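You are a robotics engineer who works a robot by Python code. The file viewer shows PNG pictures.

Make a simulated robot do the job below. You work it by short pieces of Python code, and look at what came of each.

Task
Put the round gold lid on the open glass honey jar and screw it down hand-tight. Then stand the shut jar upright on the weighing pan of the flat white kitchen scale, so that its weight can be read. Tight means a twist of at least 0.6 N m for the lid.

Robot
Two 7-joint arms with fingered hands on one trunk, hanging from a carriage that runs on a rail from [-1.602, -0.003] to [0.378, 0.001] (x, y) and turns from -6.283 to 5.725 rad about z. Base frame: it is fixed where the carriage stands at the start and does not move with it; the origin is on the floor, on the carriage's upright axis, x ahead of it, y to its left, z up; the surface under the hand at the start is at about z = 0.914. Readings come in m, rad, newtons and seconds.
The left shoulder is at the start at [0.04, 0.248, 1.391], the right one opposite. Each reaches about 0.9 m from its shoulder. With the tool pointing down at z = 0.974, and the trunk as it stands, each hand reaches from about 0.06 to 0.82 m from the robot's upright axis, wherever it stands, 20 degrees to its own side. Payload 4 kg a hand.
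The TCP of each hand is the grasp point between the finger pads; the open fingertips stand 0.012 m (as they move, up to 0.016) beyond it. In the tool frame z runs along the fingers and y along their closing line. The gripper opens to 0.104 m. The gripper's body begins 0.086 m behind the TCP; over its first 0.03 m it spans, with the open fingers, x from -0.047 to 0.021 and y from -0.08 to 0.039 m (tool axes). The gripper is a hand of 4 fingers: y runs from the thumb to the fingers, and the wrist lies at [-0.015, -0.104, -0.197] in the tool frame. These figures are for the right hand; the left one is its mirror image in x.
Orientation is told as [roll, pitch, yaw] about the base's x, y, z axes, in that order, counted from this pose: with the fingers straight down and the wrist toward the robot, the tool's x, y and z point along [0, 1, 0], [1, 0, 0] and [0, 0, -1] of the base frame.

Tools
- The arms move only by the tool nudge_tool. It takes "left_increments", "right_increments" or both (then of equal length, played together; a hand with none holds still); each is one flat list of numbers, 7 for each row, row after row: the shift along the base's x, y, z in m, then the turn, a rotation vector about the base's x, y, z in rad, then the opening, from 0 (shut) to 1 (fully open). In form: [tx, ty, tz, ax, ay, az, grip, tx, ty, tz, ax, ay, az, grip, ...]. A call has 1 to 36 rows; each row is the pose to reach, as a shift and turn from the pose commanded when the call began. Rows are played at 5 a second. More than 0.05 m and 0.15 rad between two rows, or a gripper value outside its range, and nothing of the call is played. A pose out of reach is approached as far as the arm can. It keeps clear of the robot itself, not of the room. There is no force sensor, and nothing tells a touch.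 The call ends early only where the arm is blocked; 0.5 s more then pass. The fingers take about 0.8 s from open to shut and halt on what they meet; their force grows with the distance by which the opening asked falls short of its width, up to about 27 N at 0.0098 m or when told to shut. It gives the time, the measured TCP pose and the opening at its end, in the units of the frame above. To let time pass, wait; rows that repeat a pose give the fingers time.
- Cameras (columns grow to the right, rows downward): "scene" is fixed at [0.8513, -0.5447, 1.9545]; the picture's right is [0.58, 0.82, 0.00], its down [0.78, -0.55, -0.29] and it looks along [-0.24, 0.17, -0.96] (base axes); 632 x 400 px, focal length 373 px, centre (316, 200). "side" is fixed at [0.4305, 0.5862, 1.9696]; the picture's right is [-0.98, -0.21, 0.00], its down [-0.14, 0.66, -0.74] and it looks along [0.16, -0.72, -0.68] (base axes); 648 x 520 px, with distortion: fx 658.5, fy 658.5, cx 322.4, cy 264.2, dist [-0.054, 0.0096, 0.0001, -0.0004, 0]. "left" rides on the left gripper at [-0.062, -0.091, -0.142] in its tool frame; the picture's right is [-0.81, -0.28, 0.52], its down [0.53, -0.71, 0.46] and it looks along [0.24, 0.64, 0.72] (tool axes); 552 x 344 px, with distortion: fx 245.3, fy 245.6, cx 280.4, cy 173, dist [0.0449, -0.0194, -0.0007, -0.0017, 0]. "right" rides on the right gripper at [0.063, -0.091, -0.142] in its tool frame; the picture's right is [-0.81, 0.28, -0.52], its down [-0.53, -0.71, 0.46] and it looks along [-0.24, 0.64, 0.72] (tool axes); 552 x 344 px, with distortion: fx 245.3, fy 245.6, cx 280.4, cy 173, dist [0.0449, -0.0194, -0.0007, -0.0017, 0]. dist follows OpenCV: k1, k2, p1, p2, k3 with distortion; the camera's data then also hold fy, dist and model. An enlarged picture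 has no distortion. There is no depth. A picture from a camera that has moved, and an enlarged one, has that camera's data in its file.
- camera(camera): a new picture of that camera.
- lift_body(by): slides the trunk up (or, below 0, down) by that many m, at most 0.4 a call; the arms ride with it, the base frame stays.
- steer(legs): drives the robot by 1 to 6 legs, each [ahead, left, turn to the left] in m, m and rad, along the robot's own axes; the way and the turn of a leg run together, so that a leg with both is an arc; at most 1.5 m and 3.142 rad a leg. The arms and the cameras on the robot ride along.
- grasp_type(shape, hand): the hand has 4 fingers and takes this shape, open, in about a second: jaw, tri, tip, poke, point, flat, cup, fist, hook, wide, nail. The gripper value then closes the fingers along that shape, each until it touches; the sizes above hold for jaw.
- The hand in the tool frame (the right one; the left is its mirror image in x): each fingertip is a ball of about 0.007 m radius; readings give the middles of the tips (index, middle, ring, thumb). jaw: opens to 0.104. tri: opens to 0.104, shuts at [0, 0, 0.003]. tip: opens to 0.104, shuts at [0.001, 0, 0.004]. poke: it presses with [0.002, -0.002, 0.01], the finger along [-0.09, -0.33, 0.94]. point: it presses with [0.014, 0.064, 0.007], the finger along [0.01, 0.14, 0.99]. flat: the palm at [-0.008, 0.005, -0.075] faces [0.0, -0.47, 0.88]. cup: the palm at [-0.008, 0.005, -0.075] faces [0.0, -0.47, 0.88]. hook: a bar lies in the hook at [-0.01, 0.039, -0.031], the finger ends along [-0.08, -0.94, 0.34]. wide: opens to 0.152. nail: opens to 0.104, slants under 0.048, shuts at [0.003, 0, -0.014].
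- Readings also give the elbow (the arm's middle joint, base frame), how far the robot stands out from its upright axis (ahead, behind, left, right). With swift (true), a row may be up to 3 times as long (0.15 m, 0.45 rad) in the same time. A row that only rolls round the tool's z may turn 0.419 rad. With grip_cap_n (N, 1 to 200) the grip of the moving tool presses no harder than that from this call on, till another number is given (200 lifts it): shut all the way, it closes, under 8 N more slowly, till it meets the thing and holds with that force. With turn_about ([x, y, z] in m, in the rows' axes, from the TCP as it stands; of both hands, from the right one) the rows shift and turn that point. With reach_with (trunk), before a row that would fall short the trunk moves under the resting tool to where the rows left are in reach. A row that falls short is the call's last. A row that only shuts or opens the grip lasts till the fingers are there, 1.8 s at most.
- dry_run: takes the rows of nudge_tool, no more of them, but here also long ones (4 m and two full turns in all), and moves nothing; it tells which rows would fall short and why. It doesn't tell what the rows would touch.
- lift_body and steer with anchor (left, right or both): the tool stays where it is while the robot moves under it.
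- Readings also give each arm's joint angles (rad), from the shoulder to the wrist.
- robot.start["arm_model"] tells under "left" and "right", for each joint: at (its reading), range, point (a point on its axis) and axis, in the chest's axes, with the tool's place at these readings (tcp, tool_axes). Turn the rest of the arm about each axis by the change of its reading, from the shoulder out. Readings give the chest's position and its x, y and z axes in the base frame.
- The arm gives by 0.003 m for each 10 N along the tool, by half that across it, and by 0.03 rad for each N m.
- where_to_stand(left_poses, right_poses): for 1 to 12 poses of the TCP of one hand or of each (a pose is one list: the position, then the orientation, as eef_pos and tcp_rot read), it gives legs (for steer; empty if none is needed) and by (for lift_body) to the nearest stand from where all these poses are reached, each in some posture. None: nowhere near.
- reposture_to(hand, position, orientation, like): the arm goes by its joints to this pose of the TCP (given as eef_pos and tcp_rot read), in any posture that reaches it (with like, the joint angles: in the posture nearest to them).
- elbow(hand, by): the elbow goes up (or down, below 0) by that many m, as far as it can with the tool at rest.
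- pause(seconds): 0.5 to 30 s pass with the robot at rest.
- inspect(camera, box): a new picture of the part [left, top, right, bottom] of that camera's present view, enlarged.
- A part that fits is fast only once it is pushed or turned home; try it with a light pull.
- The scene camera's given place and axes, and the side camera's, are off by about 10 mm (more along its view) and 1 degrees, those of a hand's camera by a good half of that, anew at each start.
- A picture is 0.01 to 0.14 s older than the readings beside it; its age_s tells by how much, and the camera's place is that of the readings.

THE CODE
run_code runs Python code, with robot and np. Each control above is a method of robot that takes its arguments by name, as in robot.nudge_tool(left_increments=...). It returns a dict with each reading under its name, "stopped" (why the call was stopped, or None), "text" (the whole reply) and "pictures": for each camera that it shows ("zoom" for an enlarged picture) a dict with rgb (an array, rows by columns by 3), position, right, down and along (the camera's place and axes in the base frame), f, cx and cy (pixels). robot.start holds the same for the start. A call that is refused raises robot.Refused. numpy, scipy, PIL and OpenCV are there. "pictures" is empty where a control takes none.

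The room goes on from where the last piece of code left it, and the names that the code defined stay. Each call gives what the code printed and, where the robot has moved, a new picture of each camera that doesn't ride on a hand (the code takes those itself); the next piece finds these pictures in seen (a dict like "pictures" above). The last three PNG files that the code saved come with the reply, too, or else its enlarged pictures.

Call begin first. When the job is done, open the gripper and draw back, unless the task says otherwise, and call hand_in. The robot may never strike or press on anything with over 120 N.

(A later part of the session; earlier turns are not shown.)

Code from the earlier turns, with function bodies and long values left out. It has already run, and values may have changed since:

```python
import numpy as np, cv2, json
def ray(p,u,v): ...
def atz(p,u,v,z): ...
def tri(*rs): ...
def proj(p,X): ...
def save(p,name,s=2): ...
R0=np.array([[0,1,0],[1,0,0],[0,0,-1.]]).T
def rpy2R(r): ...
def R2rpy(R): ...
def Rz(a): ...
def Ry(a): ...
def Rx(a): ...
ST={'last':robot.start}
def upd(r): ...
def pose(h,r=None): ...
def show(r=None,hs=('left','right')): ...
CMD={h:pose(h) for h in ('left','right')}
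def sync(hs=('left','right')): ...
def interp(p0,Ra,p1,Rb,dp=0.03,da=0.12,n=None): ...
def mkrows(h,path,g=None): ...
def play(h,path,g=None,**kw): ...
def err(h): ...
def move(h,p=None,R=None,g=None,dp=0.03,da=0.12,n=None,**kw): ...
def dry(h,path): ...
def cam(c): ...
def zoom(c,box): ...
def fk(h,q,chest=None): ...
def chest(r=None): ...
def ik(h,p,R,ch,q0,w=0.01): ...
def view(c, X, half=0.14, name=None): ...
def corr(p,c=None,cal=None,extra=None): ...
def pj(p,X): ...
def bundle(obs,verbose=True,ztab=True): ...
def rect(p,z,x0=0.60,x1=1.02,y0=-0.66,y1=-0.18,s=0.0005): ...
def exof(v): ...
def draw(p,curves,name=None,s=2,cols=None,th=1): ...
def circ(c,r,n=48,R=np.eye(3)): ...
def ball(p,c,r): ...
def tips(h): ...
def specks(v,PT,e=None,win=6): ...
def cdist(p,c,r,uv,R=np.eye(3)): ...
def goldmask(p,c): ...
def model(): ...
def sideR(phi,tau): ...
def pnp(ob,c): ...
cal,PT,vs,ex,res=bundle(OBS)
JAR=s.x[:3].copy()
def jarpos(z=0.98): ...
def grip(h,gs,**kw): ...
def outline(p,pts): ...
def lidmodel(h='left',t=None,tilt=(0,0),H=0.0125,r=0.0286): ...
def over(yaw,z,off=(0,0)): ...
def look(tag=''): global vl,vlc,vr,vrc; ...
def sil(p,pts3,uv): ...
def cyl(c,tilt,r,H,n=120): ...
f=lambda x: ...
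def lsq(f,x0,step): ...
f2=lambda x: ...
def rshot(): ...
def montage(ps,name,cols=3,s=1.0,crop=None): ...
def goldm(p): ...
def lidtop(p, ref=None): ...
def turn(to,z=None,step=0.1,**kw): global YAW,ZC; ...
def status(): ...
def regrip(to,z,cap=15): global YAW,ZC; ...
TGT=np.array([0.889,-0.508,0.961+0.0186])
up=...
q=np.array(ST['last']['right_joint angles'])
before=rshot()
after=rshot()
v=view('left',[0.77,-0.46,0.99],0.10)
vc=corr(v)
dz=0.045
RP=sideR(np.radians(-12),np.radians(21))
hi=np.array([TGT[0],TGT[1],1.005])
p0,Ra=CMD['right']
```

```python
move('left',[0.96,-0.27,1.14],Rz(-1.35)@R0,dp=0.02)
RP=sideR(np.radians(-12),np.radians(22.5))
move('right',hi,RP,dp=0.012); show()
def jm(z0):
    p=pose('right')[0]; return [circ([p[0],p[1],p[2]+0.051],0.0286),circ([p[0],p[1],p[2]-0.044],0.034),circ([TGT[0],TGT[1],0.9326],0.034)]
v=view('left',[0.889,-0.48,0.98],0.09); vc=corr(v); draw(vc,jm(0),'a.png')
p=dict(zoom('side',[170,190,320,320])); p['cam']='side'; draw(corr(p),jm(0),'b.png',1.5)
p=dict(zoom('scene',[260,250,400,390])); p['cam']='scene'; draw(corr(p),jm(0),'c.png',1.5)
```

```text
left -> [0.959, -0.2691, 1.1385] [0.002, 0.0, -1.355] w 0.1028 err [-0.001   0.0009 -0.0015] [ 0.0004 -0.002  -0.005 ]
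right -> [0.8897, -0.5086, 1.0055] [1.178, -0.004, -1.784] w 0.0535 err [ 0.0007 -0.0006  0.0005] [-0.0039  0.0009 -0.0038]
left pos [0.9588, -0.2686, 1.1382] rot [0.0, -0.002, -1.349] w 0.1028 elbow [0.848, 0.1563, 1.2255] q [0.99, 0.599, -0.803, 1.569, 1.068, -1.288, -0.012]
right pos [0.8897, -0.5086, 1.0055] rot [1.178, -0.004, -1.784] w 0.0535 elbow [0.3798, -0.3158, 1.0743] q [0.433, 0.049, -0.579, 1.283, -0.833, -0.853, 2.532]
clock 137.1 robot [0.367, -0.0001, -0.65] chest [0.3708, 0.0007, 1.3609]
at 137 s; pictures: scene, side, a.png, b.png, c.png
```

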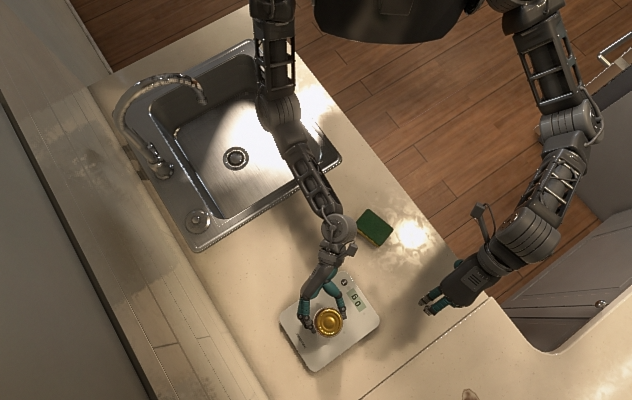

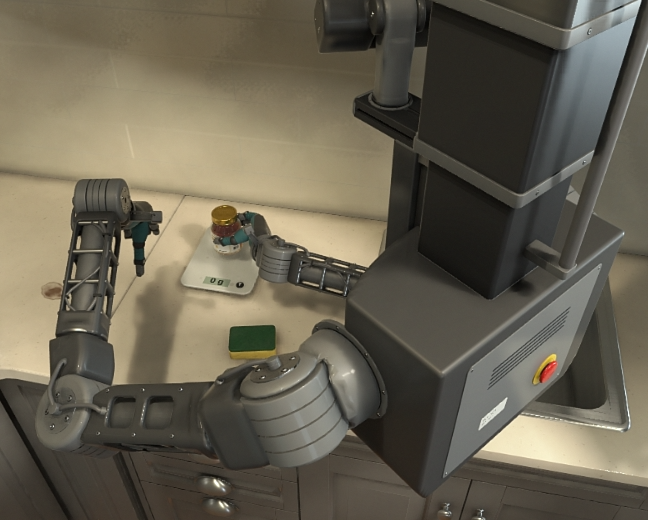

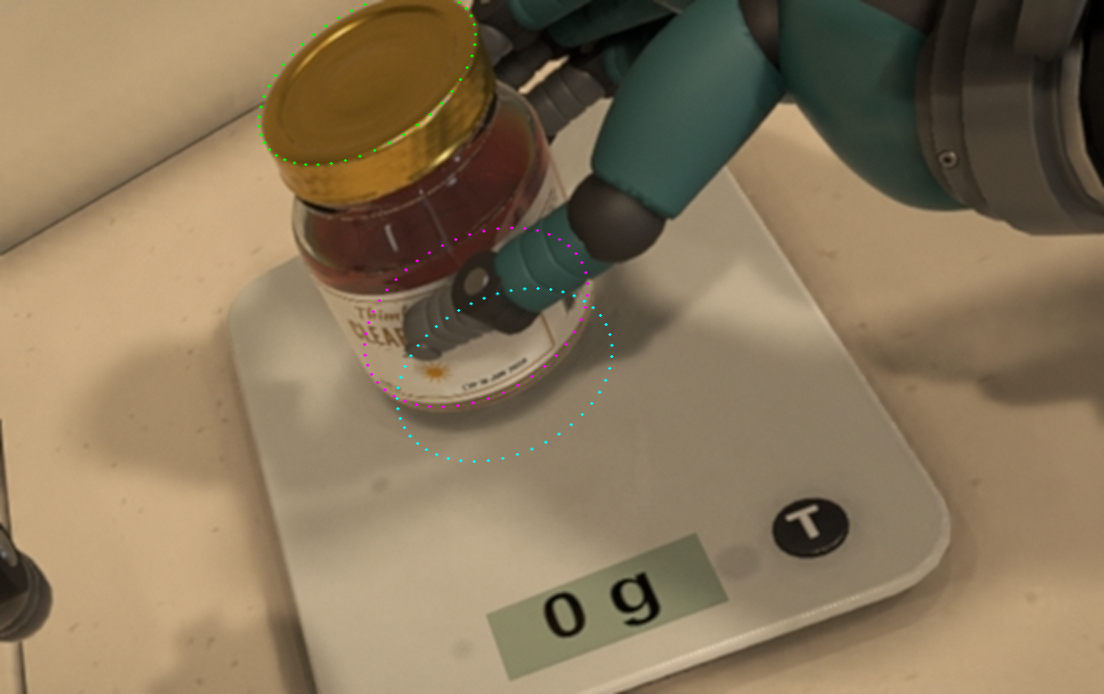

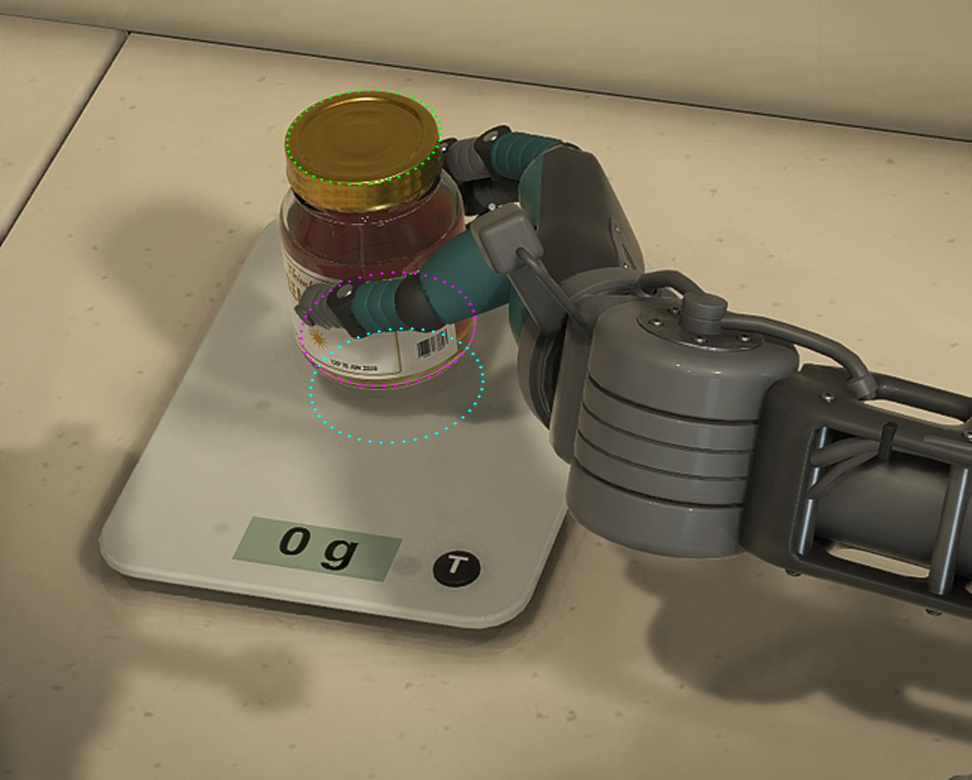

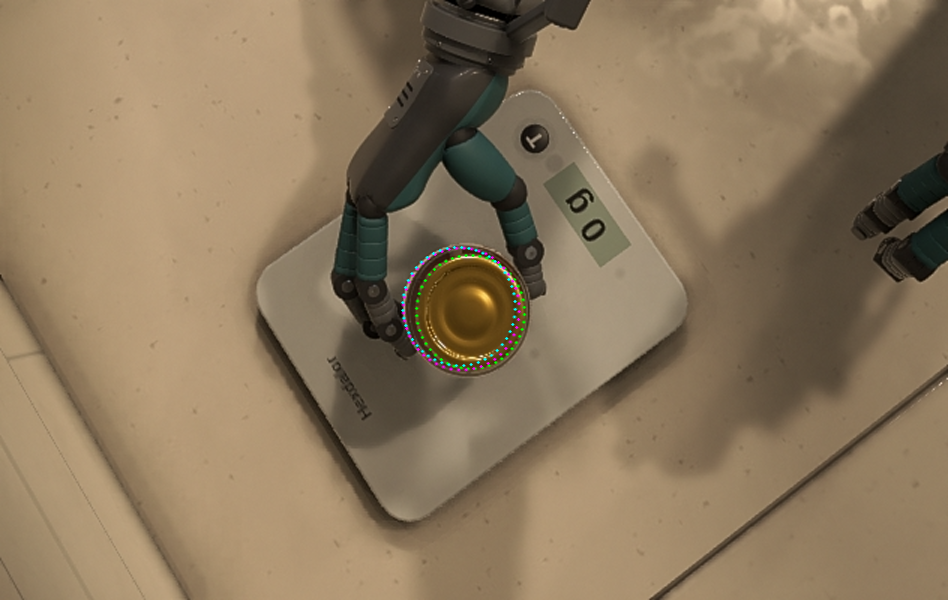

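```python
def disp():
    p=cam('left'); p=dict(p); p['cam']='left'; uv=pj(corr(p),np.array([PT[k] for k in ('D1','D2','D3','D4')]))
    c=uv.mean(0); z=zoom('left',[c[0]-46,c[1]-29,c[0]+46,c[1]+29]); return z['rgb']
ds=[]
move('right',[TGT[0],TGT[1],0.985],RP,dp=0.004); ds.append(disp())
for z in (0.9825,0.981,0.9795):
    move('right',[TGT[0],TGT[1],z],RP,dp=0.001); ds.append(disp())
montage(ds,'a.png',2,0.8)
```

```text
right -> [0.8886, -0.5073, 0.9853] [1.178, -0.004, -1.784] w 0.0535 err [-0.0004  0.0007  0.0003] [-0.0039  0.0009 -0.0038]
right -> [0.888, -0.5094, 0.9818] [1.178, -0.004, -1.784] w 0.0535 err [-0.001  -0.0014 -0.0007] [-0.0039  0.0009 -0.0038]
right -> [0.8893, -0.5077, 0.9814] [1.178, -0.004, -1.784] w 0.0535 err [0.0003 0.0003 0.0004] [-0.0039  0.0009 -0.0038]
right -> [0.8889, -0.5089, 0.9795] [1.178, -0.004, -1.784] w 0.0535 err [-0.0001 -0.0009  0.    ] [-0.0039  0.0009 -0.0038]
at 141 s; pictures: scene, side, a.png
```

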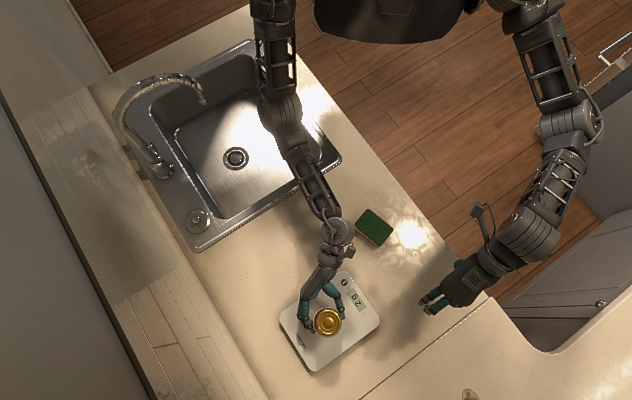

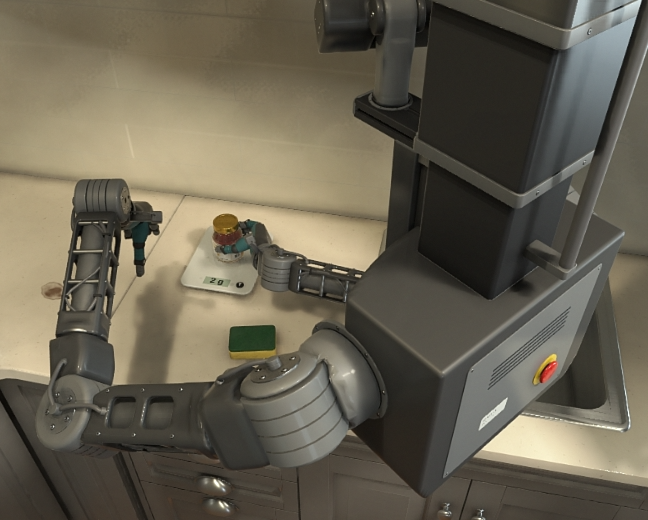

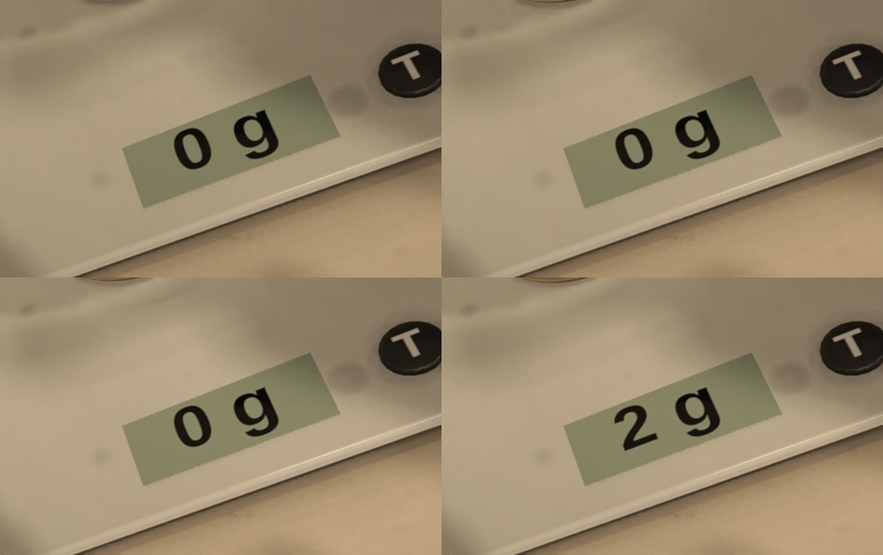

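```python
ds=[]
move('right',[TGT[0],TGT[1],0.978],RP,dp=0.0008); upd(robot.pause(seconds=0.6)); ds.append(disp())
grip('right',[0,0,0],grip_cap_n=10); ds.append(disp())
grip('right',[0,0,0],grip_cap_n=3); ds.append(disp())
grip('right',[0.62,0.68,0.74,0.82,0.9,1.0,1.0]); upd(robot.pause(seconds=0.6)); ds.append(disp())
montage(ds,'a.png',2,0.8)
p=dict(zoom('scene',[260,250,400,390])); p['cam']='scene'; pc=corr(p); draw(pc,[ball(pc,t,0.007) for t in tips('right')],'c.png',1.5)
```

```text
right -> [0.8881, -0.5079, 0.9784] [1.179, -0.006, -1.784] w 0.0535 err [-0.0009  0.0001  0.0004] [-0.0061  0.0004 -0.0038]
right w 0.0597 tips [[0.0062, 0.0376, 0.0043], [-0.0105, 0.038, 0.0039], [-0.0272, 0.0372, -0.0006], [-0.0003, -0.0391, 0.0029]] err [-0.0004 -0.0007  0.0002] [-0.007   0.0006 -0.0048]
right w 0.0633 tips [[0.0062, 0.0376, 0.0043], [-0.0111, 0.0388, 0.0044], [-0.0269, 0.0384, -0.0001], [0.0006, -0.0401, 0.0028]] err [-0.0006 -0.0008  0.0004] [-0.0021 -0.0005 -0.0058]
right w 0.0965 tips [[0.0062, 0.059, 0.0028], [-0.0113, 0.0589, 0.0035], [-0.0273, 0.059, -0.0001], [-0.0001, -0.0603, 0.0028]] err [-0.0003 -0.0005  0.0002] [-0.0021 -0.0005 -0.0058]
at 148 s; pictures: scene, side, a.png, c.png
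```

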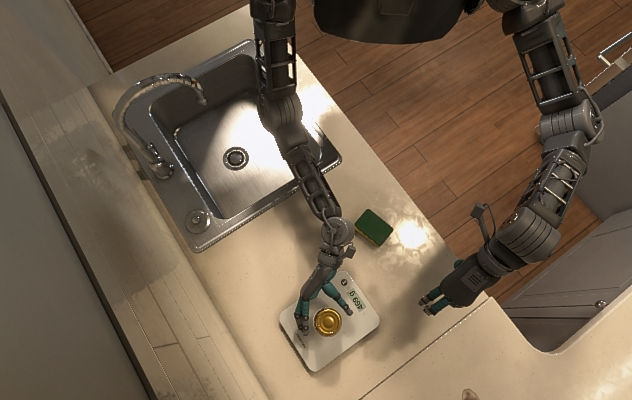

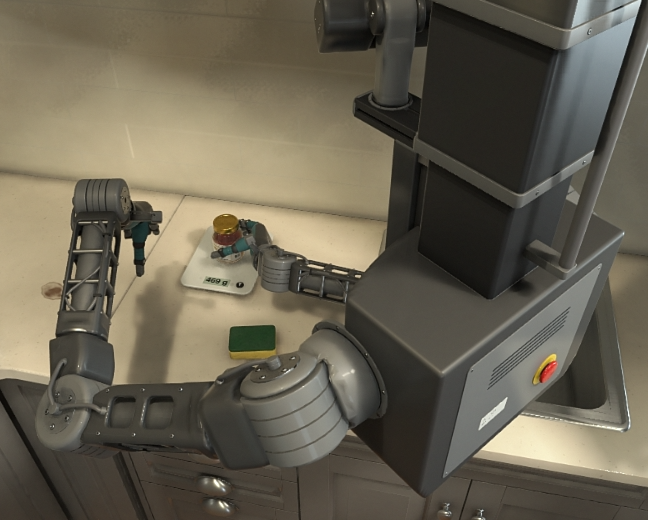

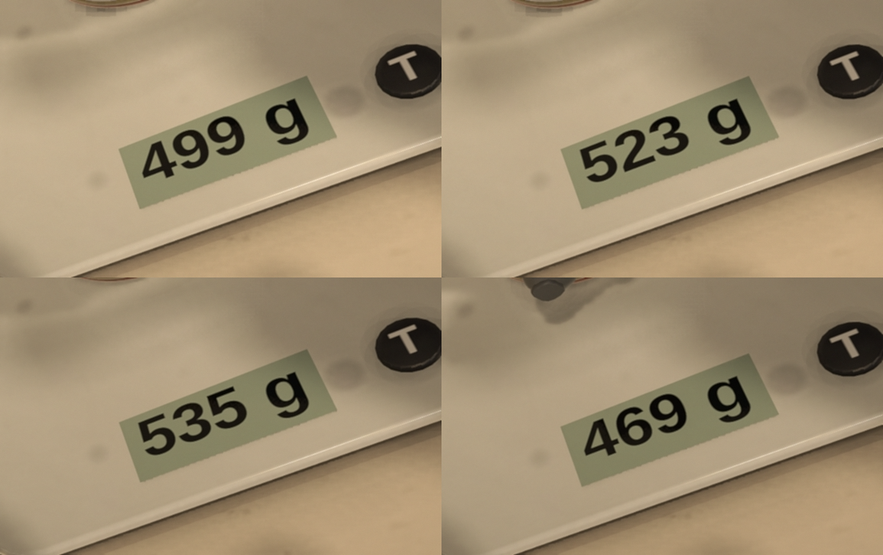

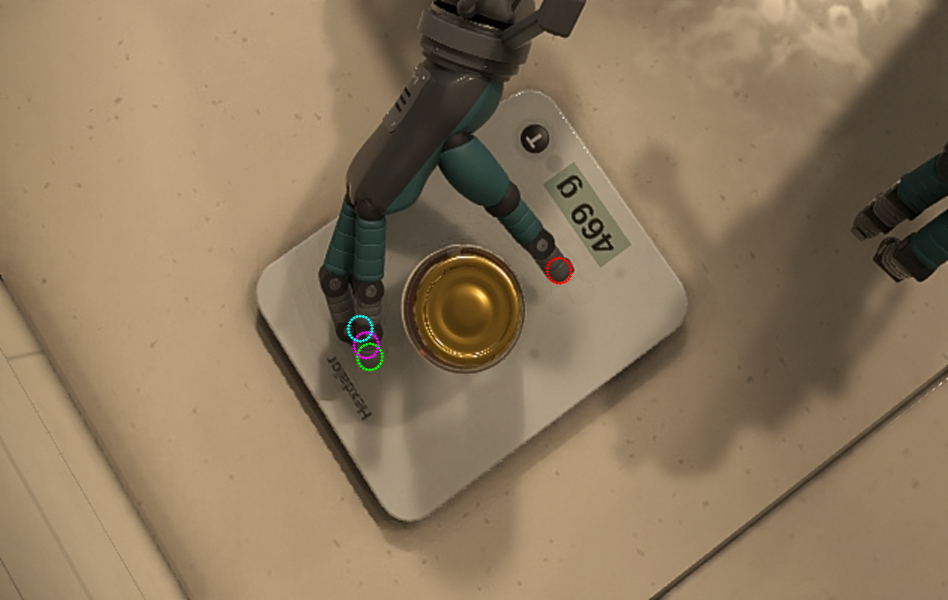

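```python
P1=CMD['right'][0]
move('right',P1-0.04*RP[:,2],RP,dp=0.006)
move('right',P1-0.10*RP[:,2],RP,dp=0.01)
move('right',[0.70,-0.42,1.13],RP,dp=0.02)
move('left',[0.93,-0.24,1.17],Rz(-1.2)@R0,dp=0.02)
upd(robot.pause(seconds=2)); show()
p=dict(zoom('side',[165,190,335,370])); p['cam']='side'; save(p,'a.png',1.6)
p=dict(zoom('scene',[260,195,420,385])); p['cam']='scene'; save(p,'b.png',1.8)
v=view('left',[0.889,-0.48,0.97],0.10); save(v,'c.png')
```

```text
right -> [0.8514, -0.5002, 0.9933] [1.178, -0.002, -1.786] w 0.0965 err [-0.0015  0.0001 -0.    ] [-0.0019  0.0005 -0.0058]
right -> [0.7982, -0.4879, 1.0164] [1.179, -0.002, -1.786] w 0.0965 err [-0.0004  0.0009  0.0001] [-0.0021 -0.0005 -0.0058]
right -> [0.7005, -0.4198, 1.1288] [1.178, -0.002, -1.786] w 0.0965 err [ 0.0005  0.0002 -0.0012] [-0.0019  0.0005 -0.0058]
left -> [0.93, -0.2389, 1.1686] [-0.003, -0.002, -1.205] w 0.1028 err [ 0.      0.0011 -0.0014] [-0.0029  0.0021 -0.005 ]
left pos [0.9301, -0.2391, 1.1687] rot [-0.003, 0.0, -1.206] w 0.1028 elbow [0.8474, 0.187, 1.2278] q [0.962, 0.682, -0.771, 1.789, 1.0, -1.382, 0.25]
right pos [0.7002, -0.4198, 1.1288] rot [1.179, -0.002, -1.786] w 0.0965 elbow [0.2131, -0.2999, 1.0478] q [-0.014, 0.311, -0.583, 2.279, -0.714, -1.258, 2.21]
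clock 159.3 robot [0.367, -0.0001, -0.65] chest [0.3709, 0.0006, 1.3611]
at 161 s; pictures: scene, side, a.png, b.png, c.png
```

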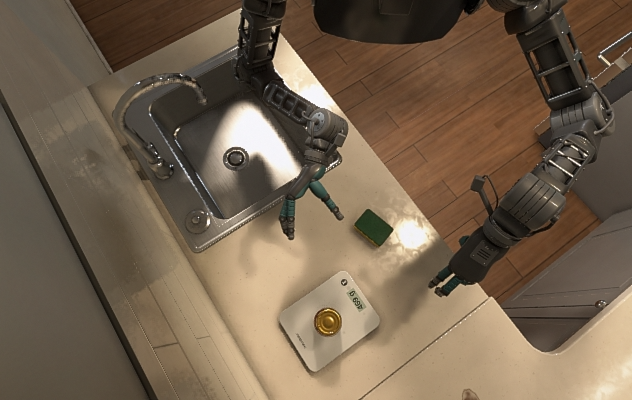

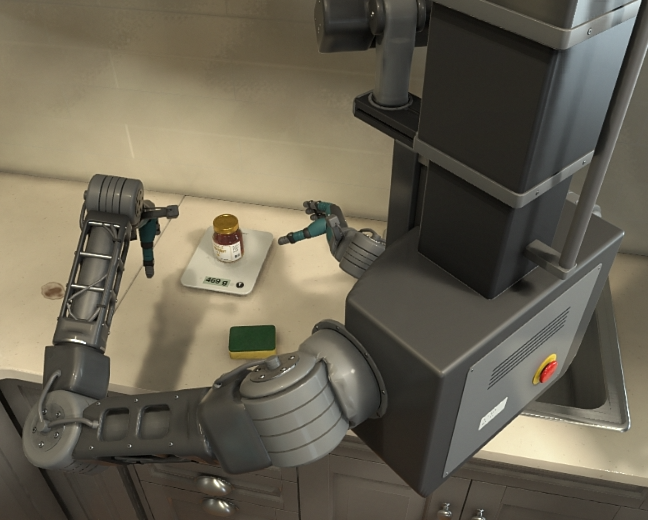

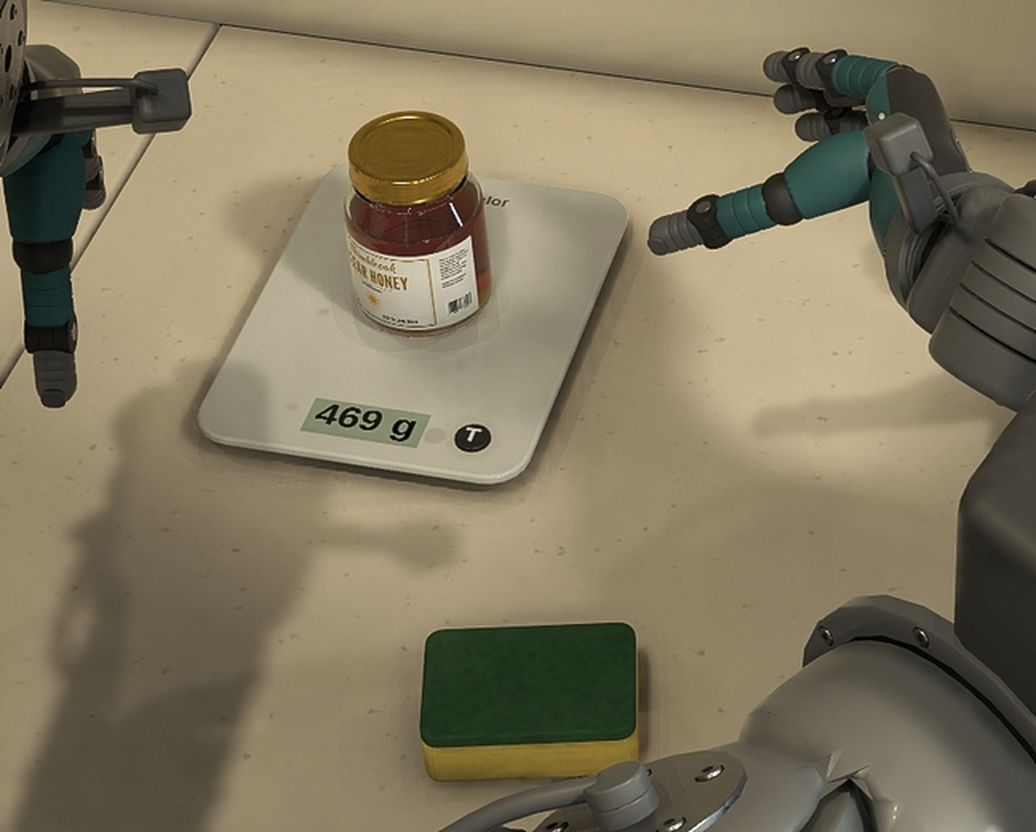

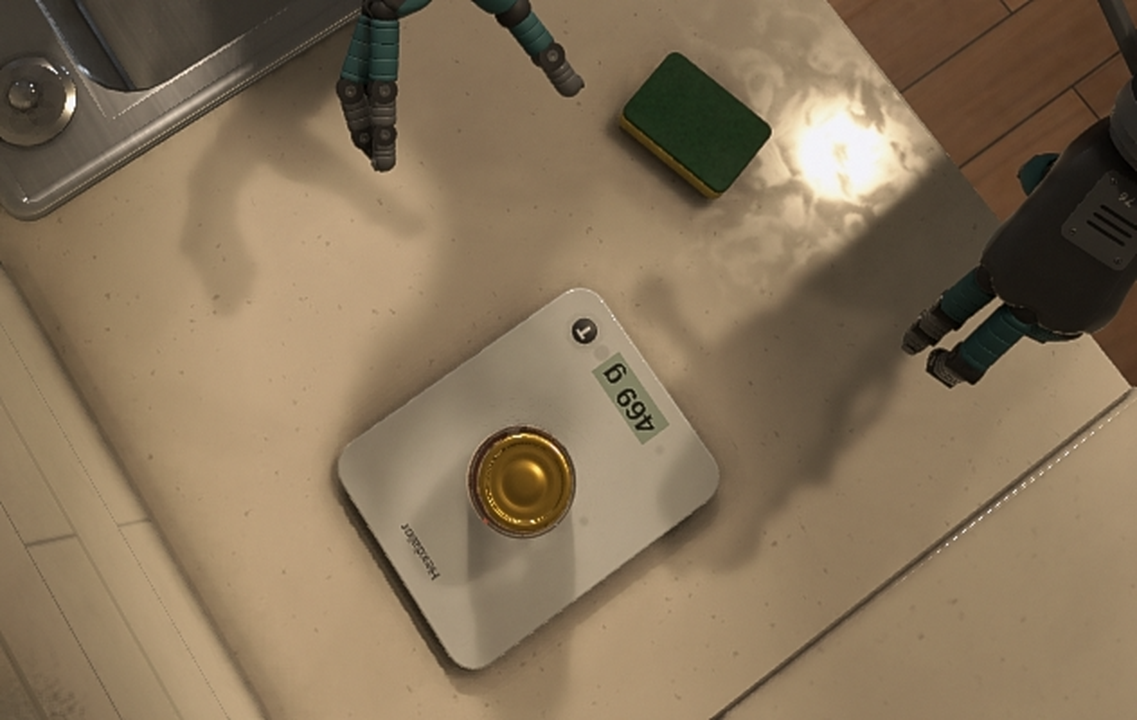

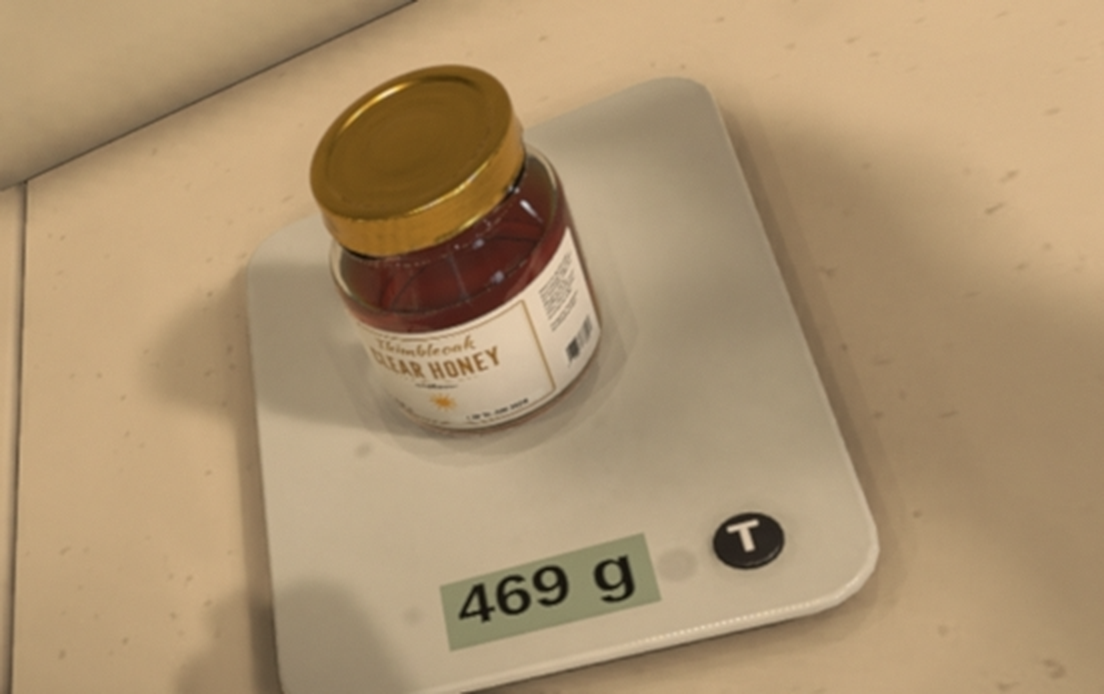

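Request:
hand_in()

```text
Handed in.
```

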